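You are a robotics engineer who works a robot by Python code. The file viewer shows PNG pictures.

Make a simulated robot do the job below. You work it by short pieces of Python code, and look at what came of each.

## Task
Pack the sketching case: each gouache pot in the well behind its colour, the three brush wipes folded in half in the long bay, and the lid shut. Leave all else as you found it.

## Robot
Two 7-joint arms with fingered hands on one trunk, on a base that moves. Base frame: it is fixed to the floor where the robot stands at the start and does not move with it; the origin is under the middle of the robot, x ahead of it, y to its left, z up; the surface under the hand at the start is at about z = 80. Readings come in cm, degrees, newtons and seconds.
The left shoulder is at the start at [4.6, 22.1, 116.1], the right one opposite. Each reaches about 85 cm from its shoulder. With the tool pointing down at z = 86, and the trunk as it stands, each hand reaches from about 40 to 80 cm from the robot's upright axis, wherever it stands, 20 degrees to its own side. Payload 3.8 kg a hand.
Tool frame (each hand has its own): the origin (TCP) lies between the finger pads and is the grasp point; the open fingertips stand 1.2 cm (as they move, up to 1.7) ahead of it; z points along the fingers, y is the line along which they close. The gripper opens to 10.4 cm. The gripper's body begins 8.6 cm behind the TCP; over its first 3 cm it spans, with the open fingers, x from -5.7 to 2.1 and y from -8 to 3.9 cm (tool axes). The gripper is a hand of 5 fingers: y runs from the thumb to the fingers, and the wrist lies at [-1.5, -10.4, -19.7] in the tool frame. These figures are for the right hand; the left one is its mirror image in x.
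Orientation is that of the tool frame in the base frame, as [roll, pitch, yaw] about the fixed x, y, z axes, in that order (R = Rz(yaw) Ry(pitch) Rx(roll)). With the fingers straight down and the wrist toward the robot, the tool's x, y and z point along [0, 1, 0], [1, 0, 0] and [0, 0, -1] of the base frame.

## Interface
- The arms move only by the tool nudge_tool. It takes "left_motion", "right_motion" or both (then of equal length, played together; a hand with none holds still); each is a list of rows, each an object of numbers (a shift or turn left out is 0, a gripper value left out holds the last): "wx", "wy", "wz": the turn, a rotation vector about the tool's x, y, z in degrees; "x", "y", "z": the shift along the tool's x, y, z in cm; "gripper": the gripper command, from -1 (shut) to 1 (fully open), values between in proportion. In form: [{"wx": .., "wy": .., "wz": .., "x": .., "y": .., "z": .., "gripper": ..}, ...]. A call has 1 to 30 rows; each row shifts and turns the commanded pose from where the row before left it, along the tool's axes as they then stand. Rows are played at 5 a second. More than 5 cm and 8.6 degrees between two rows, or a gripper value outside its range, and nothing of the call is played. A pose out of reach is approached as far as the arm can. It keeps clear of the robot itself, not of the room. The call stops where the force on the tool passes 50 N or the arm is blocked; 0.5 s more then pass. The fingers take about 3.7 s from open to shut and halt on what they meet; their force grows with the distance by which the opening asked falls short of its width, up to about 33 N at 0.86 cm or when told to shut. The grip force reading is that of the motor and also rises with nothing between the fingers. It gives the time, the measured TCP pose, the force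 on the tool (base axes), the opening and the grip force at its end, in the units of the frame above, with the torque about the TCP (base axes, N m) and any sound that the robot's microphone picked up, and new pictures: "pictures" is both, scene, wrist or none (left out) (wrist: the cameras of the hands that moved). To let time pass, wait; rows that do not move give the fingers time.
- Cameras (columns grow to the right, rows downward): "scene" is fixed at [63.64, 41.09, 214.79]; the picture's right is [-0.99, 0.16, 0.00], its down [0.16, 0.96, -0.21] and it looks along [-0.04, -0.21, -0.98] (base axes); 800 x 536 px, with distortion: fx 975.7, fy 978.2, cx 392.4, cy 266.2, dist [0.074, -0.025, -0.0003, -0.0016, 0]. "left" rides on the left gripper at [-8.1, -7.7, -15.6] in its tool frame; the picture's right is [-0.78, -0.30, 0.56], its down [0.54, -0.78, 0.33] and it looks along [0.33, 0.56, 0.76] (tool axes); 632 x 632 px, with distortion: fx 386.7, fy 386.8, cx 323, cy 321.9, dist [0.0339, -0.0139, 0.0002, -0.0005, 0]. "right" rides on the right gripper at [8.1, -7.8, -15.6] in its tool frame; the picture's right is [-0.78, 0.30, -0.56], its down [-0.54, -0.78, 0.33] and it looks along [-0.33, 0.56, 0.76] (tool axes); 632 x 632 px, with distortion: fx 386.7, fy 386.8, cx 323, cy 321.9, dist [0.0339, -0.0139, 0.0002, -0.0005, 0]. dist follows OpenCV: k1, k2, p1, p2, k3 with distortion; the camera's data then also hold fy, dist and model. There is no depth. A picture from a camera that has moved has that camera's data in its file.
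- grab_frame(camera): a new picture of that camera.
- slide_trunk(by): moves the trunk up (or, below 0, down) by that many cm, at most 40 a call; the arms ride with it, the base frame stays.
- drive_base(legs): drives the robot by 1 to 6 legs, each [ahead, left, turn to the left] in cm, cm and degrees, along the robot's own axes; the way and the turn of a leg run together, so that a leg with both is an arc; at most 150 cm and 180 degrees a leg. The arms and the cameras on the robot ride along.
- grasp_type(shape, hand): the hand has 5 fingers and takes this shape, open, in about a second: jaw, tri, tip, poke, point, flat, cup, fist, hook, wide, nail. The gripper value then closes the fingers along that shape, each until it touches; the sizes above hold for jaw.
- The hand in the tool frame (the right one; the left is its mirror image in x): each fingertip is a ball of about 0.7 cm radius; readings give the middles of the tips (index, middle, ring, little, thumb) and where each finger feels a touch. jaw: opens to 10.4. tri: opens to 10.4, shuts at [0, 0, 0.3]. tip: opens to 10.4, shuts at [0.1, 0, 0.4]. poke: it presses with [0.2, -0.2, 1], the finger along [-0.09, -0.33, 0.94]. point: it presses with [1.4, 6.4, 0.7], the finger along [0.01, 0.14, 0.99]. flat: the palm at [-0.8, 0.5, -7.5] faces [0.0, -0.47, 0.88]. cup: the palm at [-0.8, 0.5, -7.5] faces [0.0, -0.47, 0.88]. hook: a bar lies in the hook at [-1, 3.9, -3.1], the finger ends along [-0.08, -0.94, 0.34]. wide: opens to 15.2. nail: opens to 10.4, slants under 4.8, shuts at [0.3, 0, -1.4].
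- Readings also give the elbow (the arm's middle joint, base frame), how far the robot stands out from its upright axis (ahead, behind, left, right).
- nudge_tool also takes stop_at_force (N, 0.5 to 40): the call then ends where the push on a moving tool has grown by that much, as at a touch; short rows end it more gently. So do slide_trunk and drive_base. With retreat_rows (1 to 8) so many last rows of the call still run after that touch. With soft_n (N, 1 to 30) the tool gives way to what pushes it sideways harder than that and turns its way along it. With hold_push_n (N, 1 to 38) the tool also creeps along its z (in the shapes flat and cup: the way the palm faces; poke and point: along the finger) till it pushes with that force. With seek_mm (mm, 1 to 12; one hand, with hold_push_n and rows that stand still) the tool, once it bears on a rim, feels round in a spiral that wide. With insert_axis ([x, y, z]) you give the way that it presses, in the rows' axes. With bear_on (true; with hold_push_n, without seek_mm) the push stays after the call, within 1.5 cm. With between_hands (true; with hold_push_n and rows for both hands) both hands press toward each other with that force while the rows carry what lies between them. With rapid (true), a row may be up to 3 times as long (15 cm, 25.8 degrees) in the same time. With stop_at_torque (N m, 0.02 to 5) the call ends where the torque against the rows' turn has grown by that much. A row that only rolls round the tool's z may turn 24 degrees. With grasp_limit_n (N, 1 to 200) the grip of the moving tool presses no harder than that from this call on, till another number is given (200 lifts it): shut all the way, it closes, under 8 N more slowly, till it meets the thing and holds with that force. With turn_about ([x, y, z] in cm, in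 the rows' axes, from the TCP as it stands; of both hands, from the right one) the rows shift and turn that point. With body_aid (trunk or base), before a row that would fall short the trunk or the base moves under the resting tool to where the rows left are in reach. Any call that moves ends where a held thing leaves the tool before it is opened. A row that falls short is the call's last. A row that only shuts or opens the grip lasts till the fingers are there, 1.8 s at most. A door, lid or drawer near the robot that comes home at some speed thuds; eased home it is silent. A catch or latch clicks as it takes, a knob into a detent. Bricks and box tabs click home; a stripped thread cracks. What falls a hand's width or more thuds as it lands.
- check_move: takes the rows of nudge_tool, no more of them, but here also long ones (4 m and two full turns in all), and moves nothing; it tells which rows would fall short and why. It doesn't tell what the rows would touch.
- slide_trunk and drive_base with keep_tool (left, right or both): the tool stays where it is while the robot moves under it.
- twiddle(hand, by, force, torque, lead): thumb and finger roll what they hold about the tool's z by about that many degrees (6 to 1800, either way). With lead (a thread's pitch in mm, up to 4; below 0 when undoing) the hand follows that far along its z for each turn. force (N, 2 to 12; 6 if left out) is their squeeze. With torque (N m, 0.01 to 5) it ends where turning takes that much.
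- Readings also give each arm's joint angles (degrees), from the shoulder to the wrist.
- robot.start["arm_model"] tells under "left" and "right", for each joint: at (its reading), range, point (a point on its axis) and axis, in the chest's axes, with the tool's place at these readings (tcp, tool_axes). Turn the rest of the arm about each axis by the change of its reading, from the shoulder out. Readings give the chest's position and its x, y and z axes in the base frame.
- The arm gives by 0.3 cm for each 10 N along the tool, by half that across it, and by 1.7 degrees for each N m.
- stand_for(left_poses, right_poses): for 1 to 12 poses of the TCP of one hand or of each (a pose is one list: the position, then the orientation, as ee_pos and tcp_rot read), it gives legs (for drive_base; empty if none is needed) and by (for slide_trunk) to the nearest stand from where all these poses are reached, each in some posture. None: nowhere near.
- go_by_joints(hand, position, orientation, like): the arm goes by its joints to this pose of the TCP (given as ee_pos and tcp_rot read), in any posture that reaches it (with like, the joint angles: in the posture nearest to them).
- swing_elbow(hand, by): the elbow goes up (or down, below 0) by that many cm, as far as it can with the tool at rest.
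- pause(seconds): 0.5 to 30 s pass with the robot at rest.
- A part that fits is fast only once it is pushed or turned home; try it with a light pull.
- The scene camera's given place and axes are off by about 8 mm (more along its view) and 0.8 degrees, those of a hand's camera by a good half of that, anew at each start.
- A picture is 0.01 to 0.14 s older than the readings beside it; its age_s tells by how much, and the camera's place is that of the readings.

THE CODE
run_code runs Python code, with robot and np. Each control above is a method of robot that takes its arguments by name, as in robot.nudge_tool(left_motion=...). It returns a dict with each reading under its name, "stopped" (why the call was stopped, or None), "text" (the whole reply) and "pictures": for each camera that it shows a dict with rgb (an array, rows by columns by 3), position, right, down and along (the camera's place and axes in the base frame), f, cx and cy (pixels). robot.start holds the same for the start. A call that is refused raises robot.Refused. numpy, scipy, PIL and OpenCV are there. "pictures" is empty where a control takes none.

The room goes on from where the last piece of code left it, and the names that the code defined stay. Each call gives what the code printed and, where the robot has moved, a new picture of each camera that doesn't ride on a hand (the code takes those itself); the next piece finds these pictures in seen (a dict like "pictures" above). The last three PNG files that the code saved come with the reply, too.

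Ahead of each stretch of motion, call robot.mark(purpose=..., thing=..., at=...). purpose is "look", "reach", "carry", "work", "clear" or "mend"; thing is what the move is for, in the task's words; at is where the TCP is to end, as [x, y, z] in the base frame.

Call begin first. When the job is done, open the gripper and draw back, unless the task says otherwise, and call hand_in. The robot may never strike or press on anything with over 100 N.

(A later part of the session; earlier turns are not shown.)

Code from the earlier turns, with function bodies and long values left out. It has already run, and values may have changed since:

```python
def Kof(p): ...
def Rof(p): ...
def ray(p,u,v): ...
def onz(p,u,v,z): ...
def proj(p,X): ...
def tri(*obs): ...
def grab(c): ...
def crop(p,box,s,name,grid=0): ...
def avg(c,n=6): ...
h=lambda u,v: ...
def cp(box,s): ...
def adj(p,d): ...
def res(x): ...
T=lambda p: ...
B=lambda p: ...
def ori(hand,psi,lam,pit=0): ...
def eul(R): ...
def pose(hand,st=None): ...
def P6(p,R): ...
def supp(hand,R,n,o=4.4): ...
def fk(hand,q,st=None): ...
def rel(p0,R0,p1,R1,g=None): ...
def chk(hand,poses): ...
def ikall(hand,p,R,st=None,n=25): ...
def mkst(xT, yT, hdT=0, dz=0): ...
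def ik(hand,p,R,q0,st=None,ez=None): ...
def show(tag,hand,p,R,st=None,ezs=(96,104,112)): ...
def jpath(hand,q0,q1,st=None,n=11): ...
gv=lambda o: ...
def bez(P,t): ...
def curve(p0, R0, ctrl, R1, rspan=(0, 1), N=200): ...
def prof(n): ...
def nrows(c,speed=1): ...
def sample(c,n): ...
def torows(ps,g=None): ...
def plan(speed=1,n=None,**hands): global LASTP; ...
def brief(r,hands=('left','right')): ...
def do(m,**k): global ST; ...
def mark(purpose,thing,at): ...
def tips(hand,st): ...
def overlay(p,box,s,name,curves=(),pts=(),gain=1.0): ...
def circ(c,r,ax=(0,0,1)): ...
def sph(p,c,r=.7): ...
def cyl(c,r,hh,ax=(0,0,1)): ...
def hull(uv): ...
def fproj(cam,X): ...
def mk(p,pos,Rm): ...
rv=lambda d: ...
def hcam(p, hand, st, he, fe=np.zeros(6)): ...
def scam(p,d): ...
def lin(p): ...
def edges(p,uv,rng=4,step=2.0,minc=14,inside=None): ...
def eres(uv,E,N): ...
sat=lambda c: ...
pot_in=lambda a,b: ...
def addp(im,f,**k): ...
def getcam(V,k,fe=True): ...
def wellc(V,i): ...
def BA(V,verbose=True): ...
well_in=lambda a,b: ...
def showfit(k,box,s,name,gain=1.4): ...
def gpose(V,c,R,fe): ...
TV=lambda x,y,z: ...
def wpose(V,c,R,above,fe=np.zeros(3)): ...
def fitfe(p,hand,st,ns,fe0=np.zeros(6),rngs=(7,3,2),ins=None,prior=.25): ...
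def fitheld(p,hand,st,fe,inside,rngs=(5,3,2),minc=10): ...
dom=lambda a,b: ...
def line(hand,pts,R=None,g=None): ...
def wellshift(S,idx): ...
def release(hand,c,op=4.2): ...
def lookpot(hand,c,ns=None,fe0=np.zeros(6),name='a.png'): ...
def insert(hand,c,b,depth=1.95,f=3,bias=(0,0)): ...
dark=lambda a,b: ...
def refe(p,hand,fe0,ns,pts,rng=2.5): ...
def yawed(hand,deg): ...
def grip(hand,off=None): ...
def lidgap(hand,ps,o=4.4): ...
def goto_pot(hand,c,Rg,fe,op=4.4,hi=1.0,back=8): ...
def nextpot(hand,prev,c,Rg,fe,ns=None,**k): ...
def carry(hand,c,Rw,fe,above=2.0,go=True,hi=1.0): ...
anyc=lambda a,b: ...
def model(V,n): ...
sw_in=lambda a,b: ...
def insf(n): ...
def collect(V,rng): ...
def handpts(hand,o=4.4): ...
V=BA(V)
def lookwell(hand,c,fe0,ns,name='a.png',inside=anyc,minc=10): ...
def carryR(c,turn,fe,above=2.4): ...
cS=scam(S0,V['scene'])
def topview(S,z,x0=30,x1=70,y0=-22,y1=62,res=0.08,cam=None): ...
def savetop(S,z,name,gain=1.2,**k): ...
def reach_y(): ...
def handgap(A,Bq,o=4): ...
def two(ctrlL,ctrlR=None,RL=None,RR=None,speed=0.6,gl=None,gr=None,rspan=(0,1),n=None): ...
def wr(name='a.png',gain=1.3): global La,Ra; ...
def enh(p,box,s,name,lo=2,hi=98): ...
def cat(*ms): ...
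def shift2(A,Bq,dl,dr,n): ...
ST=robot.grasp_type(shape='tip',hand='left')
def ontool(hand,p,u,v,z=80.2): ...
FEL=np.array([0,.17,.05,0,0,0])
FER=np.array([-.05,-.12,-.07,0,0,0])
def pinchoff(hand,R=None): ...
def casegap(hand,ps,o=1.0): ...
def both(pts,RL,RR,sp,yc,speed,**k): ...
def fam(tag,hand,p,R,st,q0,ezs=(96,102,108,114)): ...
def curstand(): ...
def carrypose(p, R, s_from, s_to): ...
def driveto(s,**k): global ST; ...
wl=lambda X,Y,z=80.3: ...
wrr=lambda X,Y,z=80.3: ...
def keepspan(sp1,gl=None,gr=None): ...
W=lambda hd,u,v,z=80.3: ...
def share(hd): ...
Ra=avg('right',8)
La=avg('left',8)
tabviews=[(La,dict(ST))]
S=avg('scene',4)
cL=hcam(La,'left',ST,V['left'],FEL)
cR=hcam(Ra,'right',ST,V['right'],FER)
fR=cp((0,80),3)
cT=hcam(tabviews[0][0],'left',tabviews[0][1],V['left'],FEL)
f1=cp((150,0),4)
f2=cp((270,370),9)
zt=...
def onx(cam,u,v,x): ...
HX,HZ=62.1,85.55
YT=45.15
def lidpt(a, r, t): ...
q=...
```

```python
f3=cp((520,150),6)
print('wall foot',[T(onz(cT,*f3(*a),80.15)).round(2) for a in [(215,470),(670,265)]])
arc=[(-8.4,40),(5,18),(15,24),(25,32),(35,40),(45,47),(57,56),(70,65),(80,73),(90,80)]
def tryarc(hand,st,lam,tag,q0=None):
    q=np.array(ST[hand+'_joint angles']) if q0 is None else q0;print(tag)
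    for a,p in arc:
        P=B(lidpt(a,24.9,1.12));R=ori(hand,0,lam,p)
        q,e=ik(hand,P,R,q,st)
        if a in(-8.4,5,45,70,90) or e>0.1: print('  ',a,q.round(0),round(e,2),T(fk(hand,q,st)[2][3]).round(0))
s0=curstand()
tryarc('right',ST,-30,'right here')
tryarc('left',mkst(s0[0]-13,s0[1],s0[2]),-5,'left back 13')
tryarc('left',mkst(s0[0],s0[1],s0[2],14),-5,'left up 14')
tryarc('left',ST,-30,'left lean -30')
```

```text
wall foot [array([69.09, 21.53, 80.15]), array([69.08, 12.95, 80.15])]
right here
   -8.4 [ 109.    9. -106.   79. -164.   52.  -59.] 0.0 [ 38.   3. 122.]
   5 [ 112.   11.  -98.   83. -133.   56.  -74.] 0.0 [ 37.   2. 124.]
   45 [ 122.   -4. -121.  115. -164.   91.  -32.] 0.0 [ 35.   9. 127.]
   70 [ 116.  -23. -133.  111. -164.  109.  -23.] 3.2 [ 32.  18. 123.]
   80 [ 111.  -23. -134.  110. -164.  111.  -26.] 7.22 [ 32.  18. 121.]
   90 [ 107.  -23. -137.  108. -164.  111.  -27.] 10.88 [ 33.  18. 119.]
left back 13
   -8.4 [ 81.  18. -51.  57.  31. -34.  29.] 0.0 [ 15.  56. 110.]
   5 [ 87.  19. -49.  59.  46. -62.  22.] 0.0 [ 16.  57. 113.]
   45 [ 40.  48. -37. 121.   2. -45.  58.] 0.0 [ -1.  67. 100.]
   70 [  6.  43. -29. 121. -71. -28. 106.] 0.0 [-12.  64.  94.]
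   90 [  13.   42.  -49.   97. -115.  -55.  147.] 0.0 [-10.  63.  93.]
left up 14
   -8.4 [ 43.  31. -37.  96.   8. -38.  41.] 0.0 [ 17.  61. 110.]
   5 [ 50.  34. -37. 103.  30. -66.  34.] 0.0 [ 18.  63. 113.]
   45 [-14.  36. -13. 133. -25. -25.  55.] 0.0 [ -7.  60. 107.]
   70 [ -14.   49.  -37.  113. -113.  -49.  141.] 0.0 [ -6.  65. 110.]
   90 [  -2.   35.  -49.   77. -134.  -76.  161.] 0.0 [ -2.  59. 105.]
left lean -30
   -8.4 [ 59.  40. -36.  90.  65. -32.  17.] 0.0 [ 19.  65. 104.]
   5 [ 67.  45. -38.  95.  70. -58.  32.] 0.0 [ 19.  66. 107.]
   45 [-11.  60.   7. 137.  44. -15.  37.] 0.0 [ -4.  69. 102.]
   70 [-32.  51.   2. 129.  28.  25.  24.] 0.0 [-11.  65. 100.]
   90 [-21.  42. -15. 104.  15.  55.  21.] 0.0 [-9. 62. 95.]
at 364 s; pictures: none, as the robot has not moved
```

```python
def pit_of(a): return float(np.interp(a,[-8.4,5,20,90],[40,18,26,80]))
def scan(st,lam):
    q=np.array(ST['left_joint angles']);Q=[];E=[]
    for a in np.r_[-8.4,np.arange(-4,91,4.7)]:
        q,e=ik('left',B(lidpt(a,24.9,1.12)),ori('left',0,lam,pit_of(a)),q,st);Q.append(q);E.append(e)
    Q=np.array(Q);return 'q4max %.0f  |q6|min %.0f max %.0f  step %.0f  err %.2f  end %s'%(Q[:,3].max(),abs(Q[:,5]).min(),abs(Q[:,5]).max(),abs(np.diff(Q[3:],axis=0)).max(),max(E),Q[-1].round(0))
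for back,dy in [(0,0),(8,0),(13,0),(8,-8)]:
    for lam in (0,-12,-28):
        print(back,dy,lam,scan(mkst(s0[0]-back,s0[1]+dy,s0[2]),lam))
```

```text
0 0 0 q4max 144  |q6|min 55 max 113  step 74  err 3.02  end [  73.   47. -142.  114.  -80. -113.  131.]
0 0 -12 q4max 144  |q6|min 38 max 102  step 62  err 1.57  end [  73.   54. -142.  112.  -89. -102.  143.]
0 0 -28 q4max 140  |q6|min 2 max 60  step 16  err 0.00  end [-24.  35. -10. 107.   7.  52.  24.]
8 0 0 q4max 136  |q6|min 46 max 71  step 14  err 0.00  end [  11.   49.  -56.  105. -107.  -65.  136.]
8 0 -12 q4max 133  |q6|min 4 max 65  step 11  err 0.00  end [-15.   0.   3. 103. -30.  43.  37.]
8 0 -28 q4max 126  |q6|min 1 max 56  step 10  err 0.00  end [ -6.  34. -18.  97.  10.  47.  25.]
13 0 0 q4max 126  |q6|min 37 max 65  step 14  err 0.00  end [  17.   43.  -55.   98. -107.  -60.  138.]
13 0 -12 q4max 124  |q6|min 1 max 58  step 11  err 0.00  end [ -6.   1.   2.  96. -29.  41.  36.]
13 0 -28 q4max 116  |q6|min 0 max 54  step 12  err 0.00  end [  7.  36. -28.  88.  18.  47.  21.]
8 -8 0 q4max 133  |q6|min 23 max 67  step 22  err 0.00  end [  -6.   47.  -30.  103. -122.  -55.  154.]
8 -8 -12 q4max 128  |q6|min 1 max 61  step 15  err 0.00  end [-13.  17.   3.  98. -10.  44.  33.]
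8 -8 -28 q4max 118  |q6|min 1 max 62  step 12  err 0.00  end [  9.  57. -42.  90.  41.  62.  15.]
at 364 s; pictures: none, as the robot has not moved
```

```python
mark('reach','lid',TV(39.8,54.7,90.7))
driveto(s0+[-10,0,0])
itip=np.array(ST['left_fingertips'][0])
RL=ori('left',0,0,35);gL=TV(67.2,YT,112.7)-RL@itip
pl=pose('left')[0];pr=pose('right')[0]
m=plan(speed=0.8,left=dict(ctrl=[pl+TV(2,0,12),gL+TV(-10,0,2.5),gL],R=RL),right=dict(ctrl=[pr+TV(-1,-6,4),TV(36,8,96)],R=ori('right',0,-10,-10)))
print(len(m['left_motion']),handgap(LASTP['left'],LASTP['right'],3),casegap('left',LASTP['left'],3),casegap('right',LASTP['right'],3))
def toplid(ps,o=2.7):
    out=[]
    for p,R in ps:
        P=handpts('left',o);X=T(P[:,:3]@R.T+p)
        d=np.hypot(np.clip(65.3-X[:,0],0,None),np.clip(X[:,2]-np.where(X[:,0]>65.8,110.5,109.2),0,None))-P[:,3]
        out.append((round(float(d.min()),1),round(float((69.0-X[:,0]-P[:,3]).min()),1)))
    return out
print(toplid(LASTP['left']))
for a,b in zip(LASTP['left'],LASTP['right']): print(T(a[0]).round(1),T(b[0]).round(1))
c=robot.check_move(**m)['text'];print(c[:300])
```

```text
t 365.7 stopped: None base [-5.33, 23.1, -0.3] chest [-4.65, 22.86, 116.82] out [60.0, 39.0, 53.0, 36.0]
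  left T [39.67 54.82 90.59] rot [-163.4, 13.5, 84.7] F [0.3, 0.2, 0.2] open 2.7 grip 0.1 elbT [  3.  69. 107.] q [ 58.  56. -46.  95.  73. -77.  26.]
  right T [39.32 35.92 90.65] rot [-161.5, -13.5, 78.9] F [0.7, -0.4, 0.1] open 2.5 grip 0.1 elbT [ 27.  -2. 108.] q [  79.   20.  -77.   94. -123.   82.  -96.]
stand [-9.12 21.88  9.33]
13 3.9 2.5 2.5
[(19.3, 23.0), (19.3, 23.0), (19.0, 22.7), (18.1, 21.8), (16.6, 20.3), (14.9, 18.6), (13.0, 16.7), (11.0, 14.6), (9.4, 12.3), (7.2, 9.8), (4.9, 7.1), (3.4, 4.2), (1.8, 2.1), (1.2, 1.0)]
[39.7 54.8 90.6] [39.3 35.9 90.6]
[39.9 54.8 91.8] [39.2 35.1 91.1]
[40.6 54.6 94.1] [39.  33.5 91.9]
[41.9 54.  97.2] [38.6 31.1 92.7]
[ 43.6  53.1 100. ] [38.3 28.6 93.4]
[ 45.5  52.1 102.6] [38.  26.1 94. ]
[ 47.7  50.9 105. ] [37.7 23.5 94.4]
[ 50.1  49.8 107.2] [37.4 21.  94.8]
[ 52.7  48.6 109. ] [37.1 18.4 95.1]
[ 55.5  47.4 110.6] [36.8 15.9 95.4]
[ 58.6  46.4 111.7] [36.6 13.3 95.6]
[ 61.9  45.6 112.3] [36.3 10.7 95.8]
[ 64.2  45.3 112.2] [36.1  8.9 95.9]
[ 65.4  45.2 112. ] [36.  8. 96.]
every row is in reach
left fingertips at the last pose, as now bent (base frame): [[73.8, 33.3, 112.9], [69.1, 35.0, 115.7], [68.7, 36.7, 116.2], [68.4, 38.0, 116.7], [70.4, 33.9, 110.6]]
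right fingertips at the last pose, as now bent (base frame): [[38.7, 1.6, 95.3], [36.9, 0.2, 100.6], [36.4, -1.6
at 366 s; pictures: scene
```

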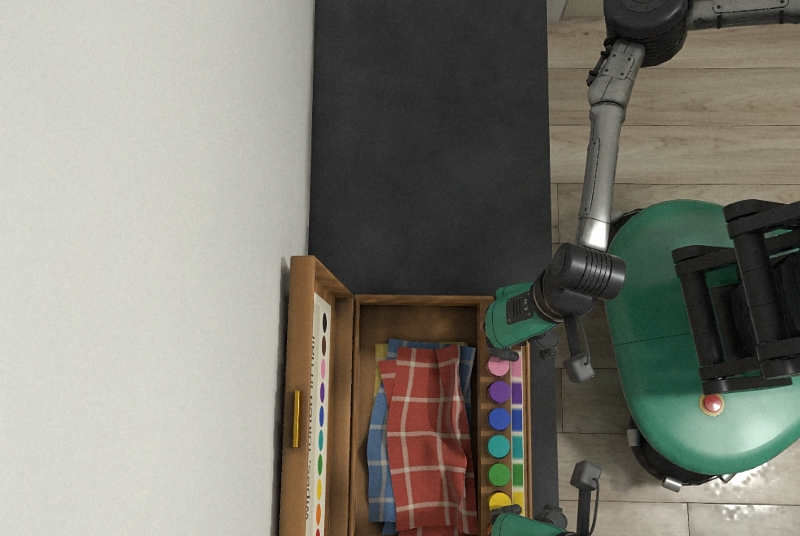

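```python
mApp=m
wr(gain=1.3)
overlay(La,(200,60,632,460),2.6,'b.png',gain=1.3)
S=avg('scene',6)
savetop(S,83,'c.png',x0=36,x1=66,y0=25,y1=65,res=0.04,gain=1.3)
```

```text
at 366 s; pictures: a.png, b.png, c.png
```

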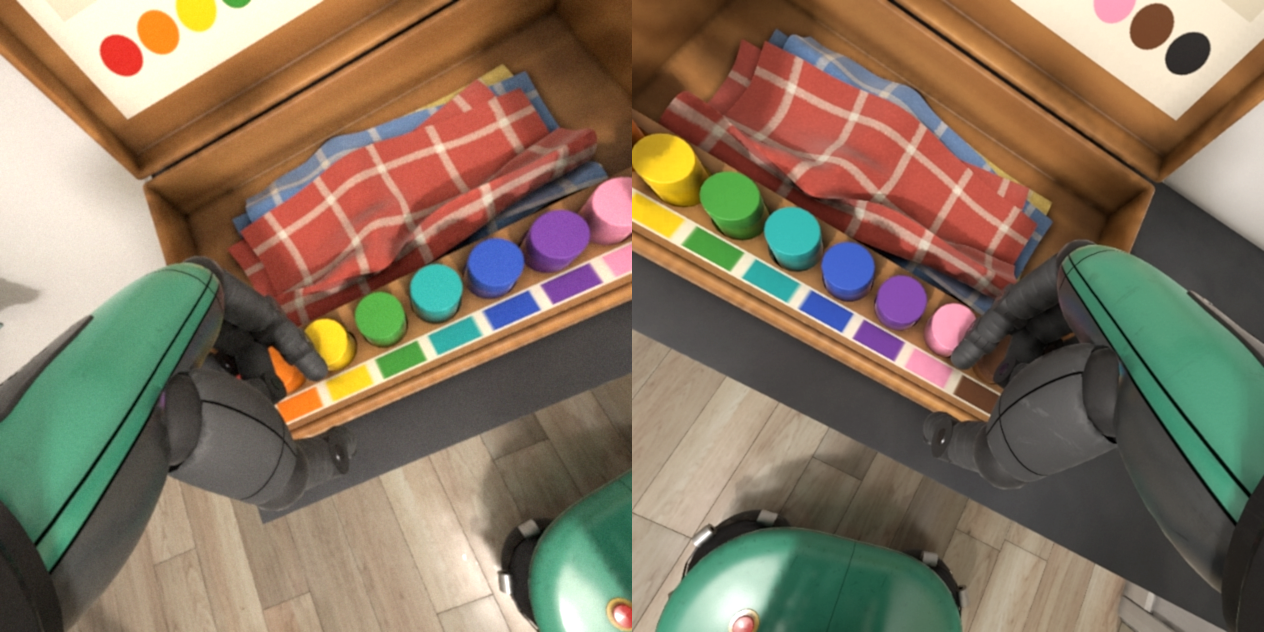

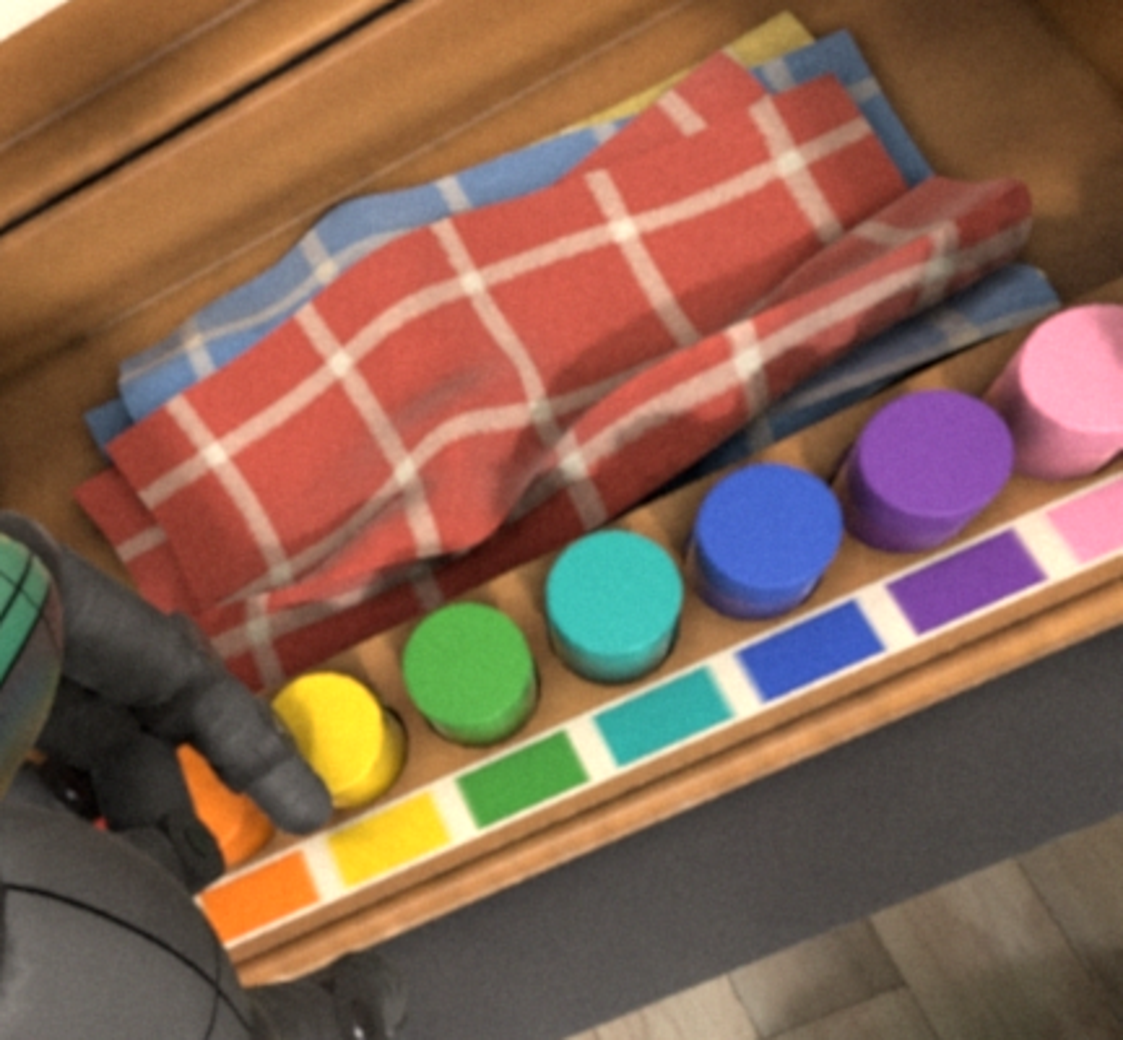

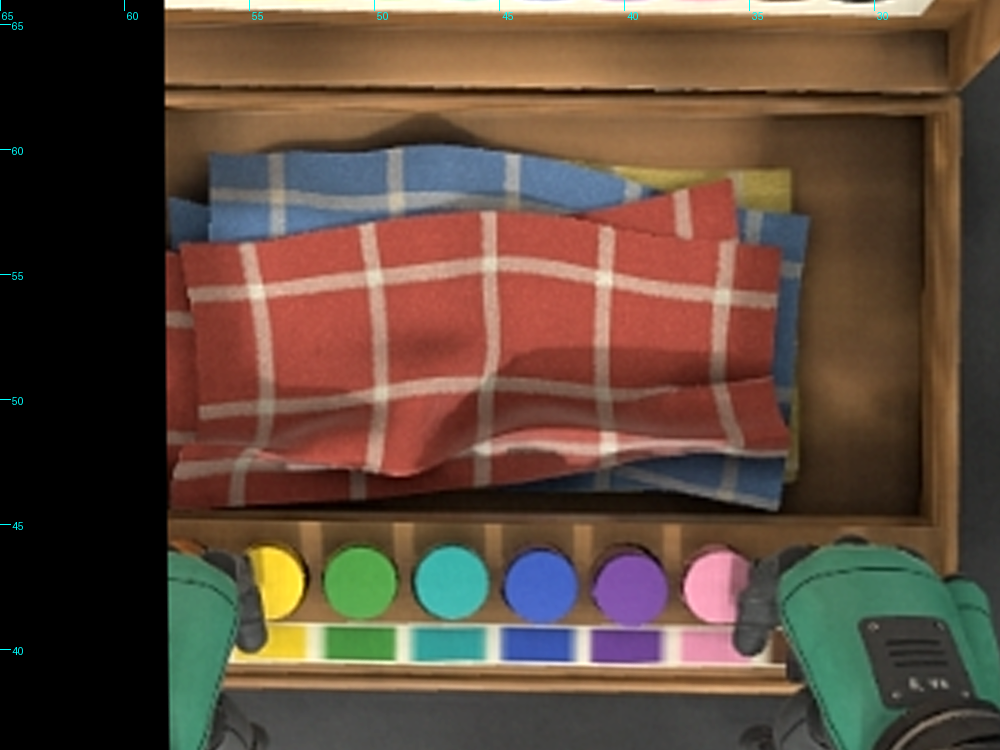

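```python
pr,Rr=pose('right');RR=ori('right',3,-14,-20)
off=RR@np.array([0.1,0.2,0.35])
m1=plan(speed=0.6,right=dict(ctrl=[TV(48,36.5,92),TV(54.3,37.2,90),TV(54.0,37.2,83.3)-off],R=RR,g=-1));P1=LASTP['right']
pts=[TV(x,37.2,z)-off for x,z in [(53.5,83.1),(52.6,82.95),(51.6,82.85),(50.6,82.75),(49.7,82.65),(49.0,82.55)]]
P2=[P1[-1]]+[(p,RR) for p in pts]
m2={'right_motion':torows(P2)}
print(len(m1['right_motion']),handgap([pose('left')]*len(P1+P2),P1+P2,2),casegap('right',P1+P2,0),lidgap('right',P1+P2,0))
c=robot.check_move(**cat(m1,m2))['text'];print(c[:200])
if c.startswith('every row'):
    mark('mend','red brush wipe',pts[-1])
    do(m1)
    print([T(t).round(2) for t in tips('right',ST)[[0,4]]])
    wr(gain=1.3)
```

```text
9 3.9 1.1 1.9
every row is in reach
right fingertips at the last pose, as now bent (base frame): [[56.1, 28.2, 81.9], [55.2, 26.3, 87.2], [54.9, 24.5, 87.7], [54.8, 23.2, 88.1], [52.3, 28.6, 83.4]]
t 368.0 stopped: None base [-5.32, 23.09, -0.3] chest [-4.76, 22.84, 116.82] out [71.0, 39.0, 53.0, 35.0]
  right T [53.85 37.   83.7 ] rot [-159.4, -13.2, 78.6] F [0.9, -0.4, -0.9] open 0.0 grip 3.1 elbT [ 26.   9. 109.] q [  81.   -2.  -76.   35. -115.   64. -130.]
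  > right joints allow a turn about the tool's z of: [10.0, -30.0]
[array([54.09, 37.28, 83.31]), array([53.08, 37.05, 83.78])]
at 368 s; pictures: scene, a.png
```

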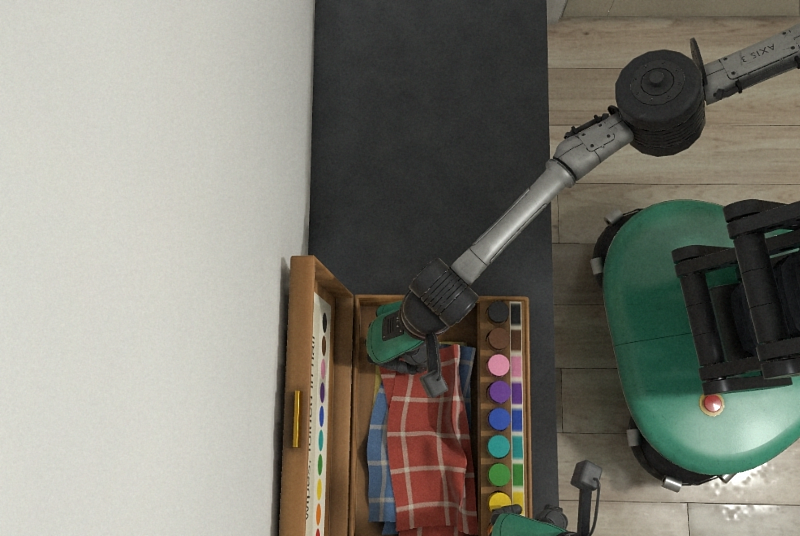

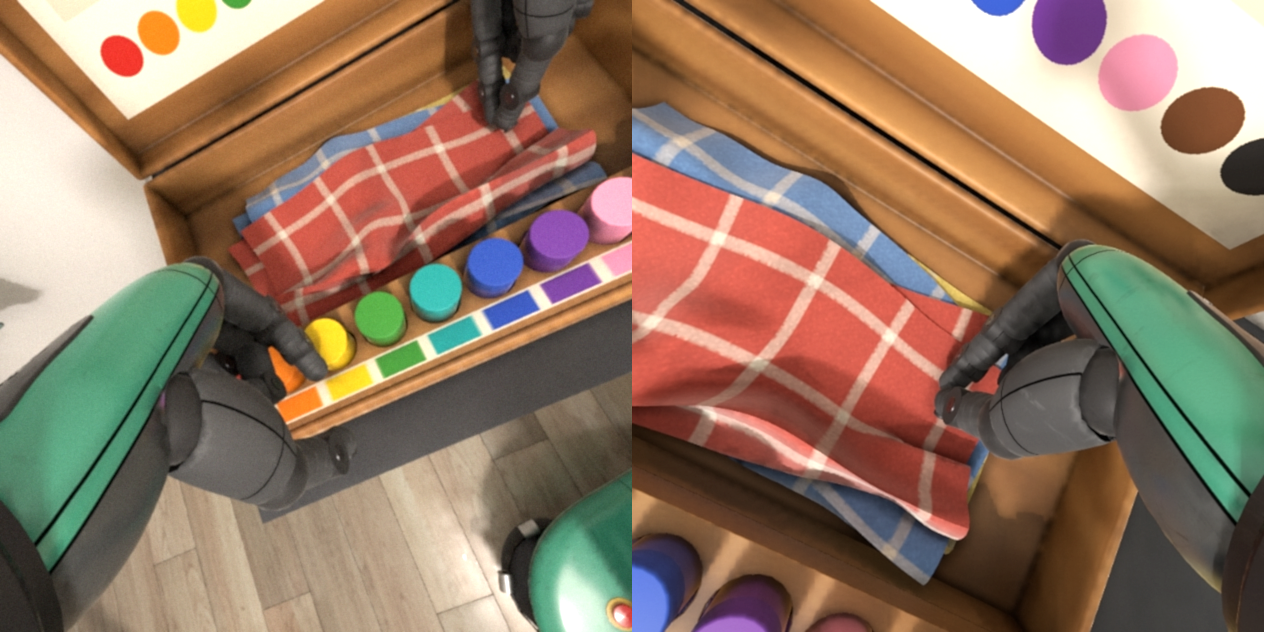

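```python
mark('work','red brush wipe',pts[-1])
do(m2,stop_at_force=6)
wr(gain=1.3)
```

```text
t 370.6 stopped: None base [-5.32, 23.09, -0.3] chest [-4.76, 22.86, 116.89] out [66.0, 39.0, 53.0, 35.0]
  right T [48.9  37.01 82.93] rot [-159.4, -13.2, 78.6] F [0.8, -0.6, -0.2] open 0.0 grip 15.1 elbT [ 27.   4. 108.] q [  79.    8.  -82.   59. -117.   66. -115.]
  > right joints allow a turn about the tool's z of: [40.0, -40.0]
at 371 s; pictures: scene, a.png
```

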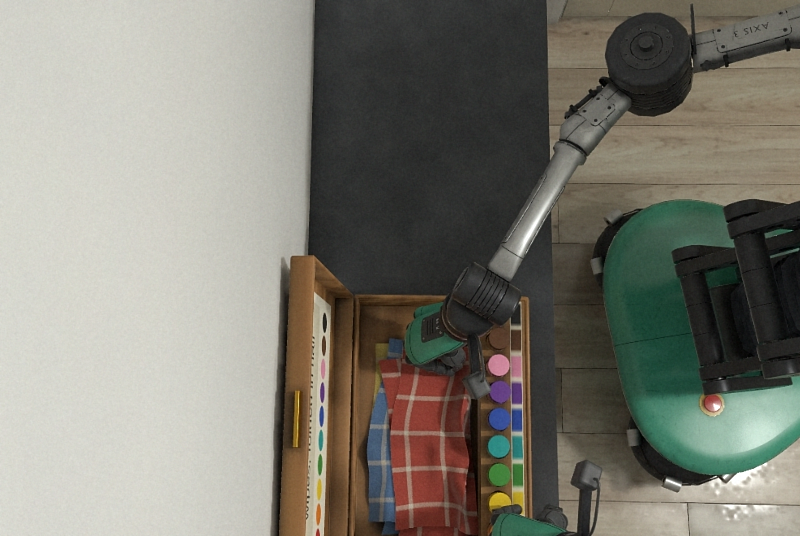

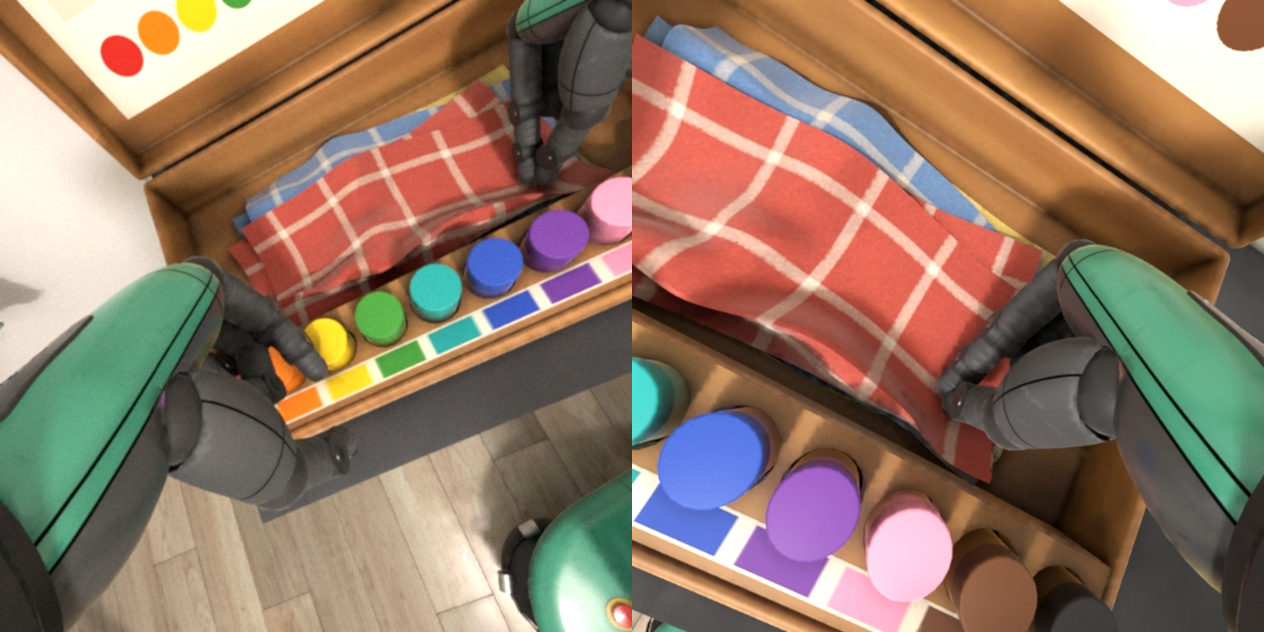

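```python
La=avg('left',8);Ra=avg('right',8)
overlay(La,(380,40,632,260),4.5,'b.png',gain=1.4)
overlay(Ra,(100,150,440,520),3,'d.png',gain=1.2)
S=avg('scene',6)
savetop(S,82,'c.png',x0=36,x1=66,y0=25,y1=65,res=0.04,gain=1.3)
```

```text
at 377 s; pictures: b.png, d.png, c.png
```

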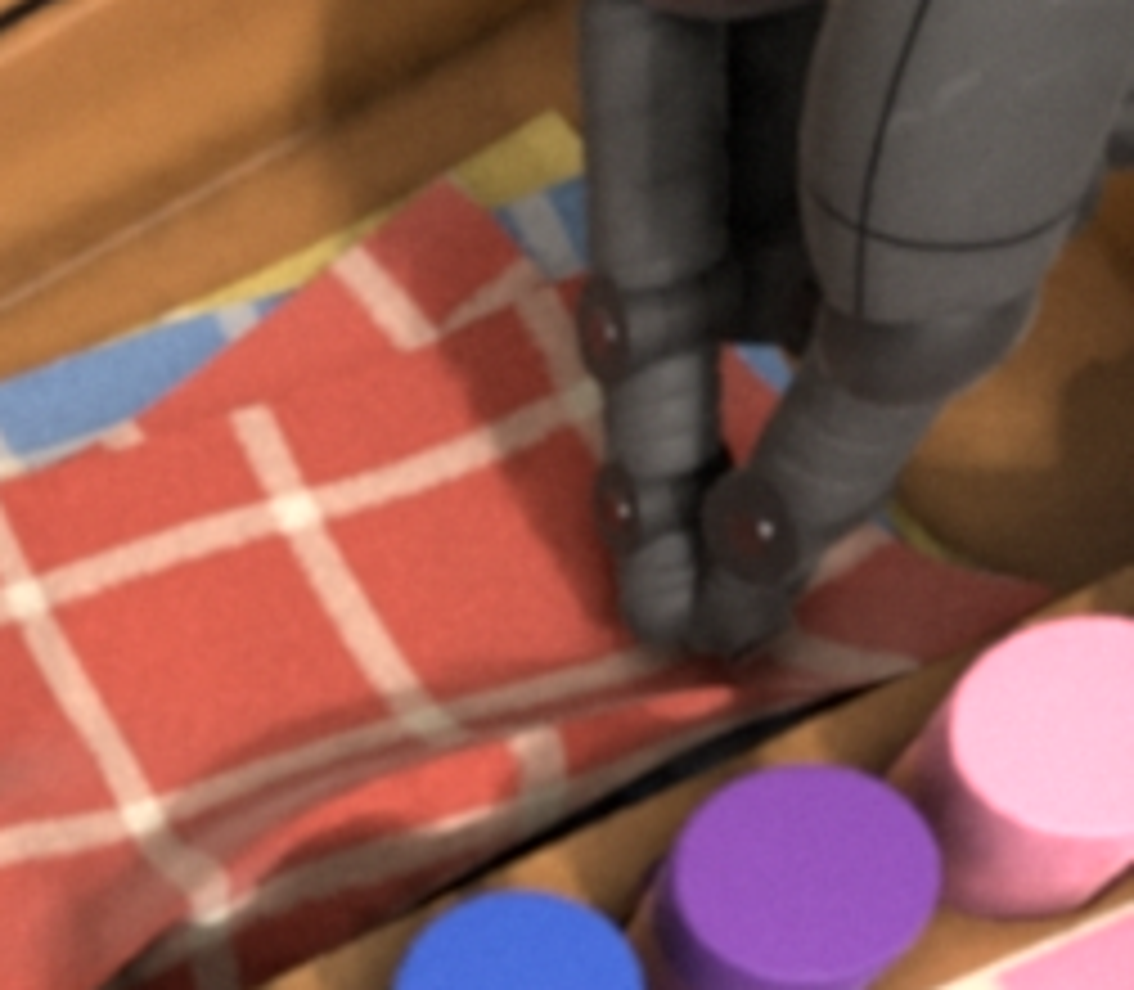

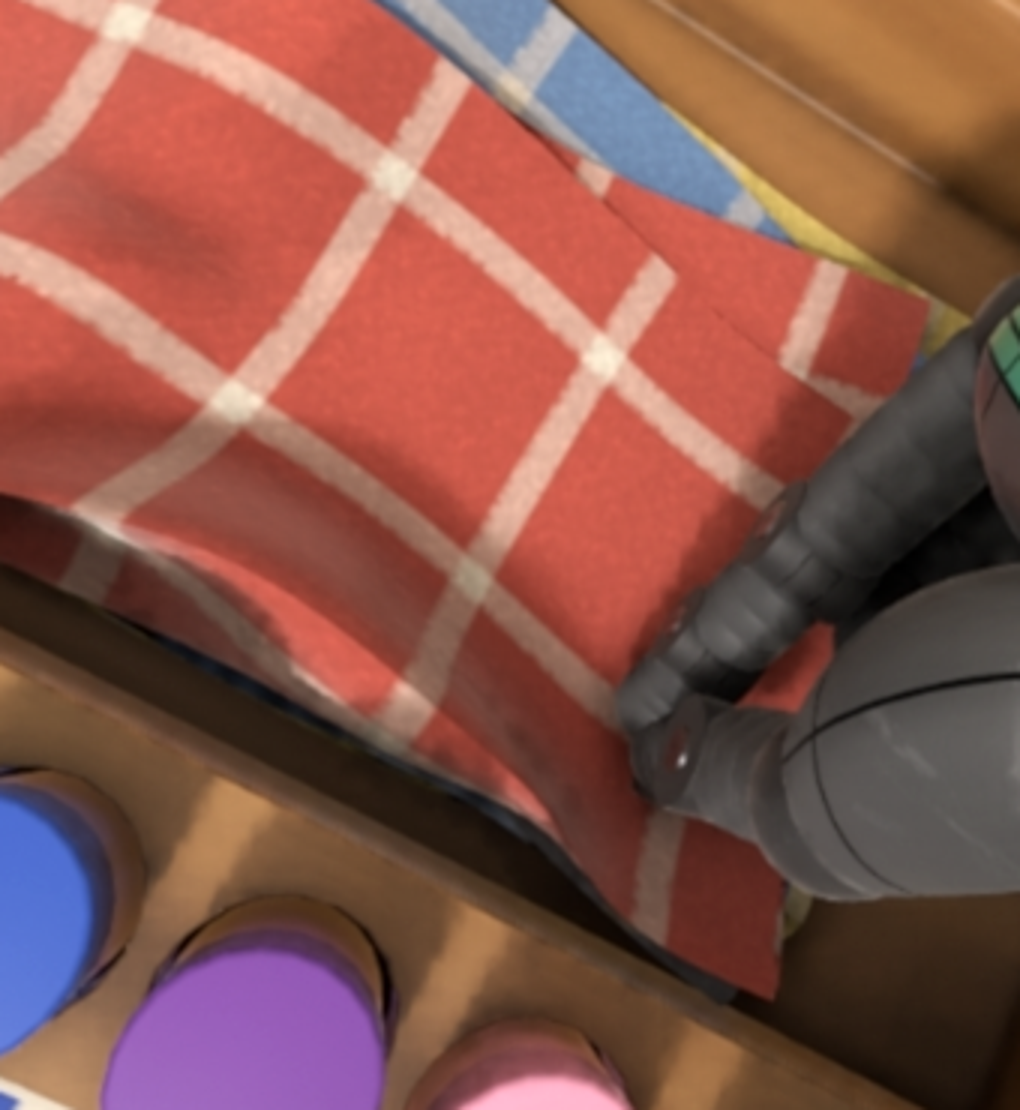

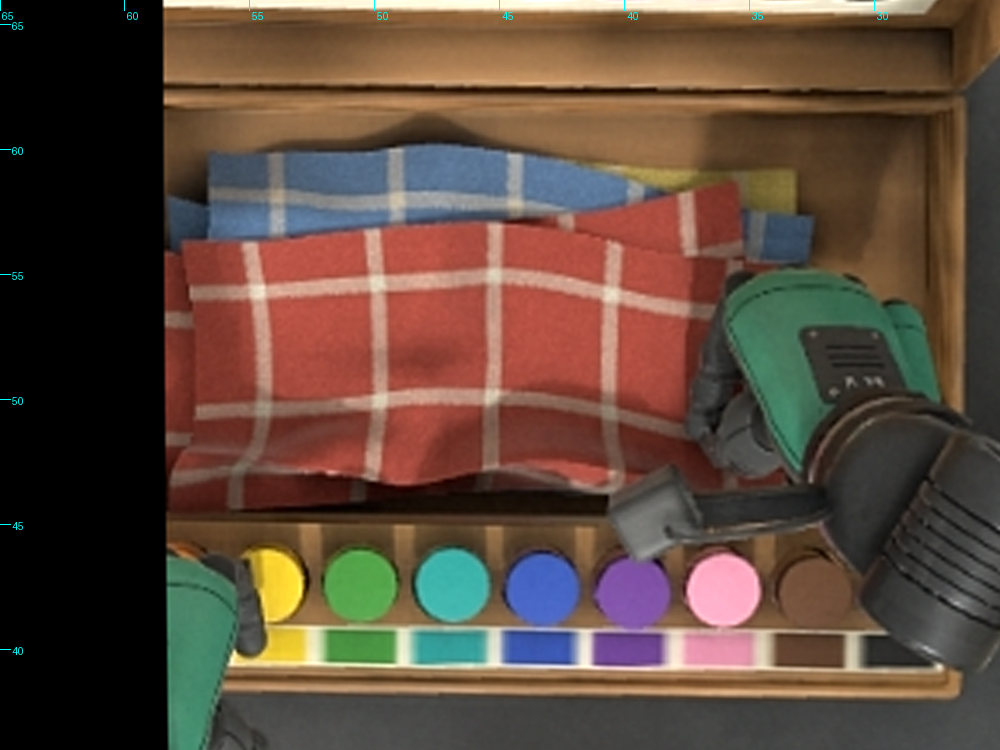

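```python
pr,Rr=pose('right')
for psi,lam,pit in [(30,-5,0),(30,-15,0),(22,-10,0)]:
    RR=ori('right',psi,lam,pit);goal=TV(56.0,35.15,83.6)
    m=plan(n=9,right=dict(ctrl=[pr+TV(0.3,0,5),goal+[0,0,4],goal],R=RR,rspan=(0.15,0.95)))
    for i,r in enumerate(m['right_motion']):
        if i>=2: r['gripper']=gv(3.2)
    low=[(goal-[0,0,1.9],RR)]
    md={'right_motion':torows([(goal,RR)]+low)}
    print(psi,lam,casegap('right',LASTP['right']+low,3),lidgap('right',LASTP['right']+low,3.2),handgap([pose('left')]*10,LASTP['right'],3),robot.check_move(**cat(m,md))['text'][:150])
    print(ik('right',*low[0],np.array(ST['right_joint angles'])))
```

```text
30 -5 0.1 0.9 8.0 every row is in reach
right fingertips at the last pose, as now bent (base frame): [[61.2, 25.6, 81.4], [61.3, 24.0, 87.6], [61.7, 22.3, 88.1], [62.1,
(array([  78.69,    9.39,  -85.07,   52.24, -119.28,   45.08, -148.98]), 0.00028766336943313677)
30 -15 -0.2 0.3 8.5 every row is in reach
right fingertips at the last pose, as now bent (base frame): [[61.1, 25.6, 81.4], [61.6, 23.1, 87.3], [62.1, 21.3, 87.5], [62.4,
(array([  74.87,   10.98,  -77.49,   49.96, -110.37,   42.54, -158.2 ]), 0.00045285262660058046)
22 -10 0.1 1.0 8.3 every row is in reach
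right fingertips at the last pose, as now bent (base frame): [[61.2, 25.6, 81.4], [61.2, 23.5, 87.4], [61.4, 21.7, 87.8], [61.6,
(array([  77.97,   10.88,  -84.8 ,   54.59, -122.42,   44.93, -137.24]), 0.00017368742107696982)
at 379 s; pictures: scene
```

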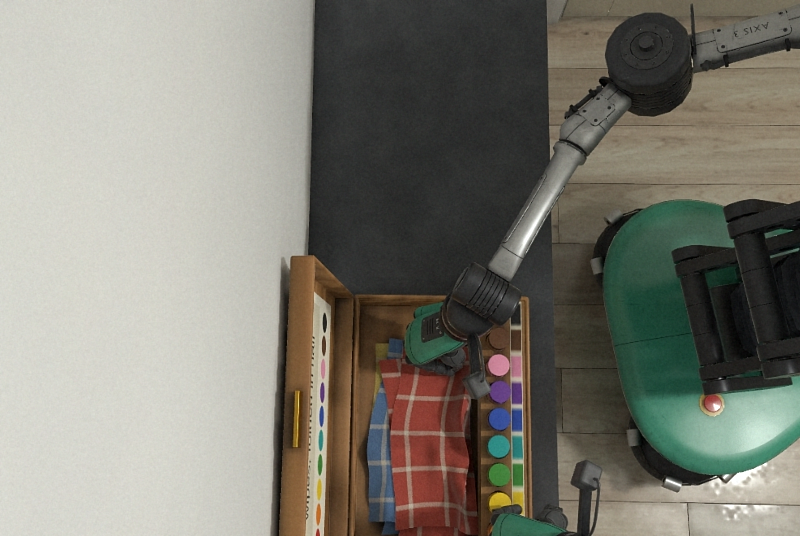

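```python
RR=ori('right',30,-4,0);goal=TV(56.0,35.15,83.6)
m=plan(n=9,right=dict(ctrl=[pr+TV(0.3,0,5),goal+[0,0,4],goal],R=RR,rspan=(0.15,0.95)))
for i,r in enumerate(m['right_motion']):
    if i>=2: r['gripper']=gv(3.2)
g1=casegap('right',LASTP['right'][3:],3.2);g2=casegap('right',[(goal-[0,0,1.8],RR)],3.2);print(g1,g2)
if min(g1,g2)>0.3:
    mark('mend','red brush wipe',goal-[0,0,1.5])
    do(m)
    print([T(t).round(2) for t in tips('right',ST)[[0,4]]])
    wr(gain=1.3)
    overlay(Ra,(150,200,450,520),3.3,'d.png',gain=1.2)
```

```text
1.1 0.7
t 381.4 stopped: None base [-5.32, 23.09, -0.3] chest [-4.76, 22.85, 116.89] out [72.0, 39.0, 53.0, 35.0]
  right T [56.   35.11 83.6 ] rot [179.9, -4.0, 110.1] F [0.0, -0.1, 0.5] open 3.45 grip 0.1 elbT [ 27.   3. 108.] q [  80.   10.  -85.   55. -120.   48. -147.]
  > right joints allow a turn about the tool's z of: [60.0, -10.0]
[array([58.05, 36.37, 83.2 ]), array([53.89, 33.98, 83.32])]
at 381 s; pictures: scene, a.png, d.png
```

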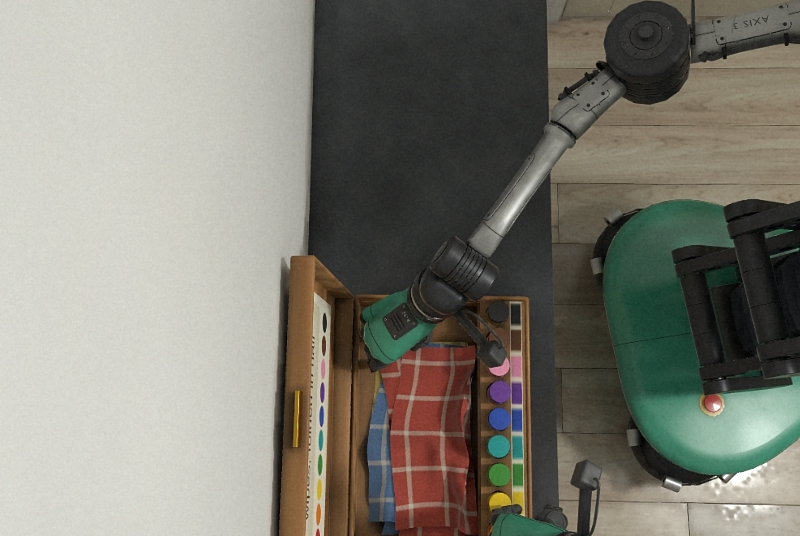

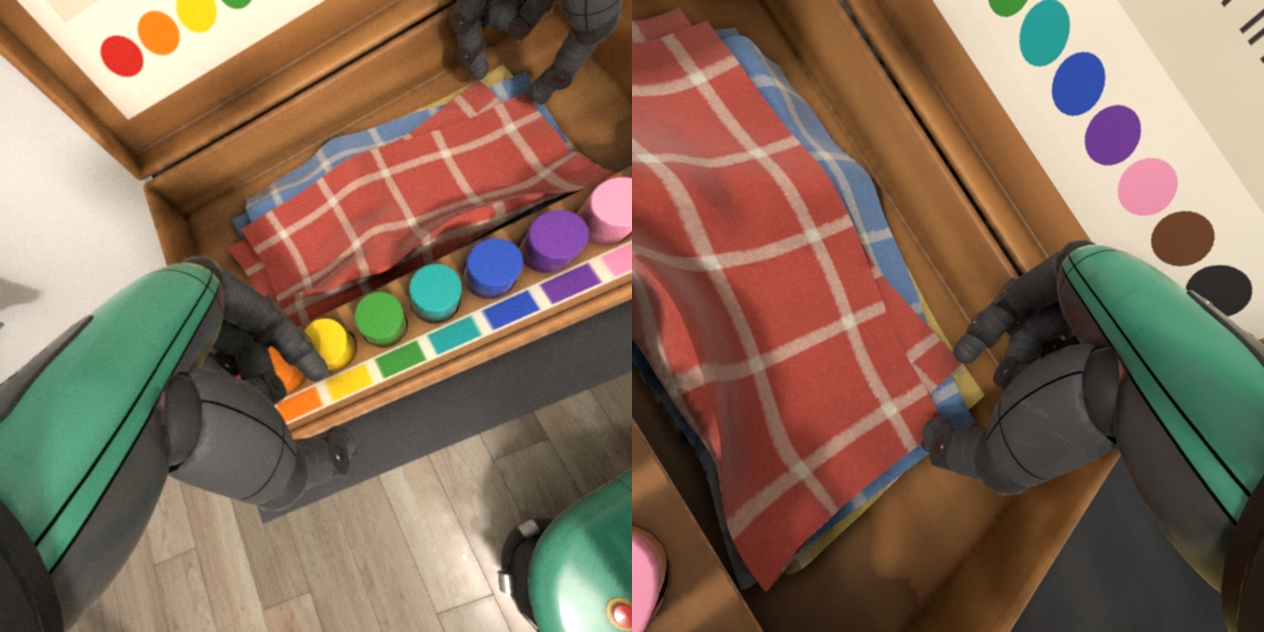

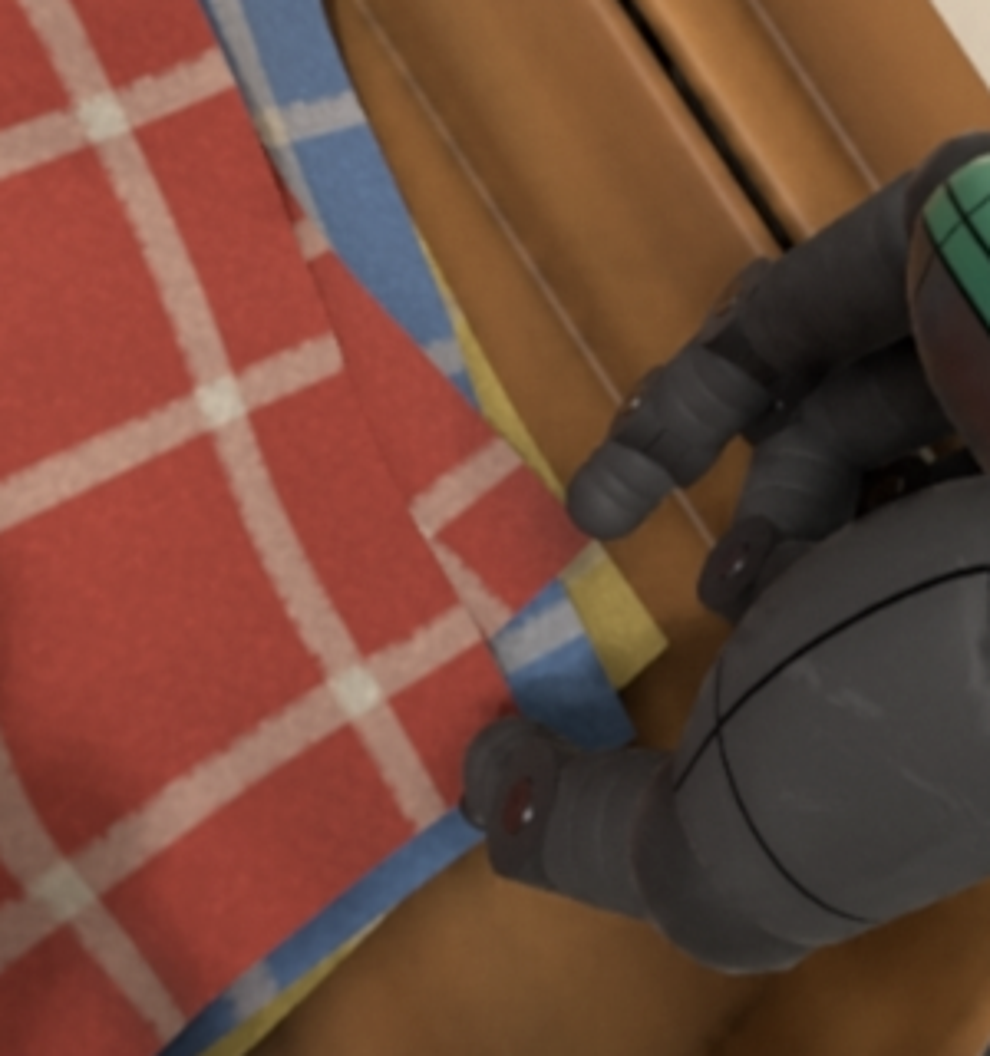

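```python
fR=cp((150,200),3.3)
for nm,q in dict(botcorner=(598,540),botedge=(495,632),topAend=(432,820),A5=(357,692),yelcorner=(667,645),bluecorner=(636,738),bothem=(510,448)).items(): print(nm,W('right',*fR(*q),81.2))
cL=hcam(La,'left',ST,V['left'],FEL);cR=hcam(Ra,'right',ST,V['right'],FER)
print(T(tri((cL,511,127),(cR,*fR(357,692)))[0]),T(tri((cL,479,81),(cR,*fR(598,540)))[0]),T(tri((cL,503,65),(cR,*fR(667,645)))[0]))
```

```text
botcorner [58.91 35.55 81.27]
botedge [56.15 35.37 81.27]
topAend [53.49 33.73 81.27]
A5 [53.61 35.92 81.27]
yelcorner [58.89 33.36 81.27]
bluecorner [57.28 32.54 81.27]
bothem [58.43 37.75 81.27]
[53.38 35.82 81.63] [58.85 35.42 81.07] [59.2  33.13 80.73]
at 381 s; pictures: none, as the robot has not moved
```

```python
RR=ori('right',30,-4,-2.5);goal=TV(56.08,35.5,82.6)
mark('mend','red brush wipe',goal-[0,0,0.5])
do(line('right',[goal],R=RR))
do({'right_motion':[{}]*5},hold_push_n=10)
print(share('right'),[T(t).round(2) for t in tips('right',ST)[[0,4]]])
wr(gain=1.3)
overlay(Ra,(150,200,450,520),3.3,'d.png',gain=1.2)
```

```text
t 382.1 stopped: None base [-5.32, 23.1, -0.3] chest [-4.78, 22.83, 116.89] out [72.0, 39.0, 53.0, 35.0]
  right T [56.09 35.59 82.67] rot [-177.5, -3.7, 110.4] F [-0.3, 0.2, 0.5] open 3.35 grip 9.2 elbT [ 27.   5. 108.] q [  80.    6.  -84.   48. -117.   49. -152.]
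  > right joints allow a turn about the tool's z of: [50.0, -10.0]
t 383.6 stopped: None base [-5.32, 23.09, -0.3] chest [-4.88, 22.86, 116.89] out [72.0, 39.0, 53.0, 35.0]
  right T [56.05 35.66 82.26] rot [-177.8, -3.8, 110.4] F [0.4, -0.9, 10.5] open 3.05 grip 0.1 elbT [ 27.   5. 108.] q [  80.    6.  -84.   47. -117.   48. -152.]
  > left_mean force: [0.12, 0.17, 0.01]
  > right_mean force: [0.3, -0.5, 7.19]
  > right joints allow a turn about the tool's z of: [50.0, -10.0]
(-0.67, array([ -0.3,  -0.3, -10.5]), array([ 0.07, -0.06,  0.02])) [array([57.95, 36.76, 81.84]), array([54.02, 34.45, 82.  ])]
at 384 s; pictures: scene, a.png, d.png
```

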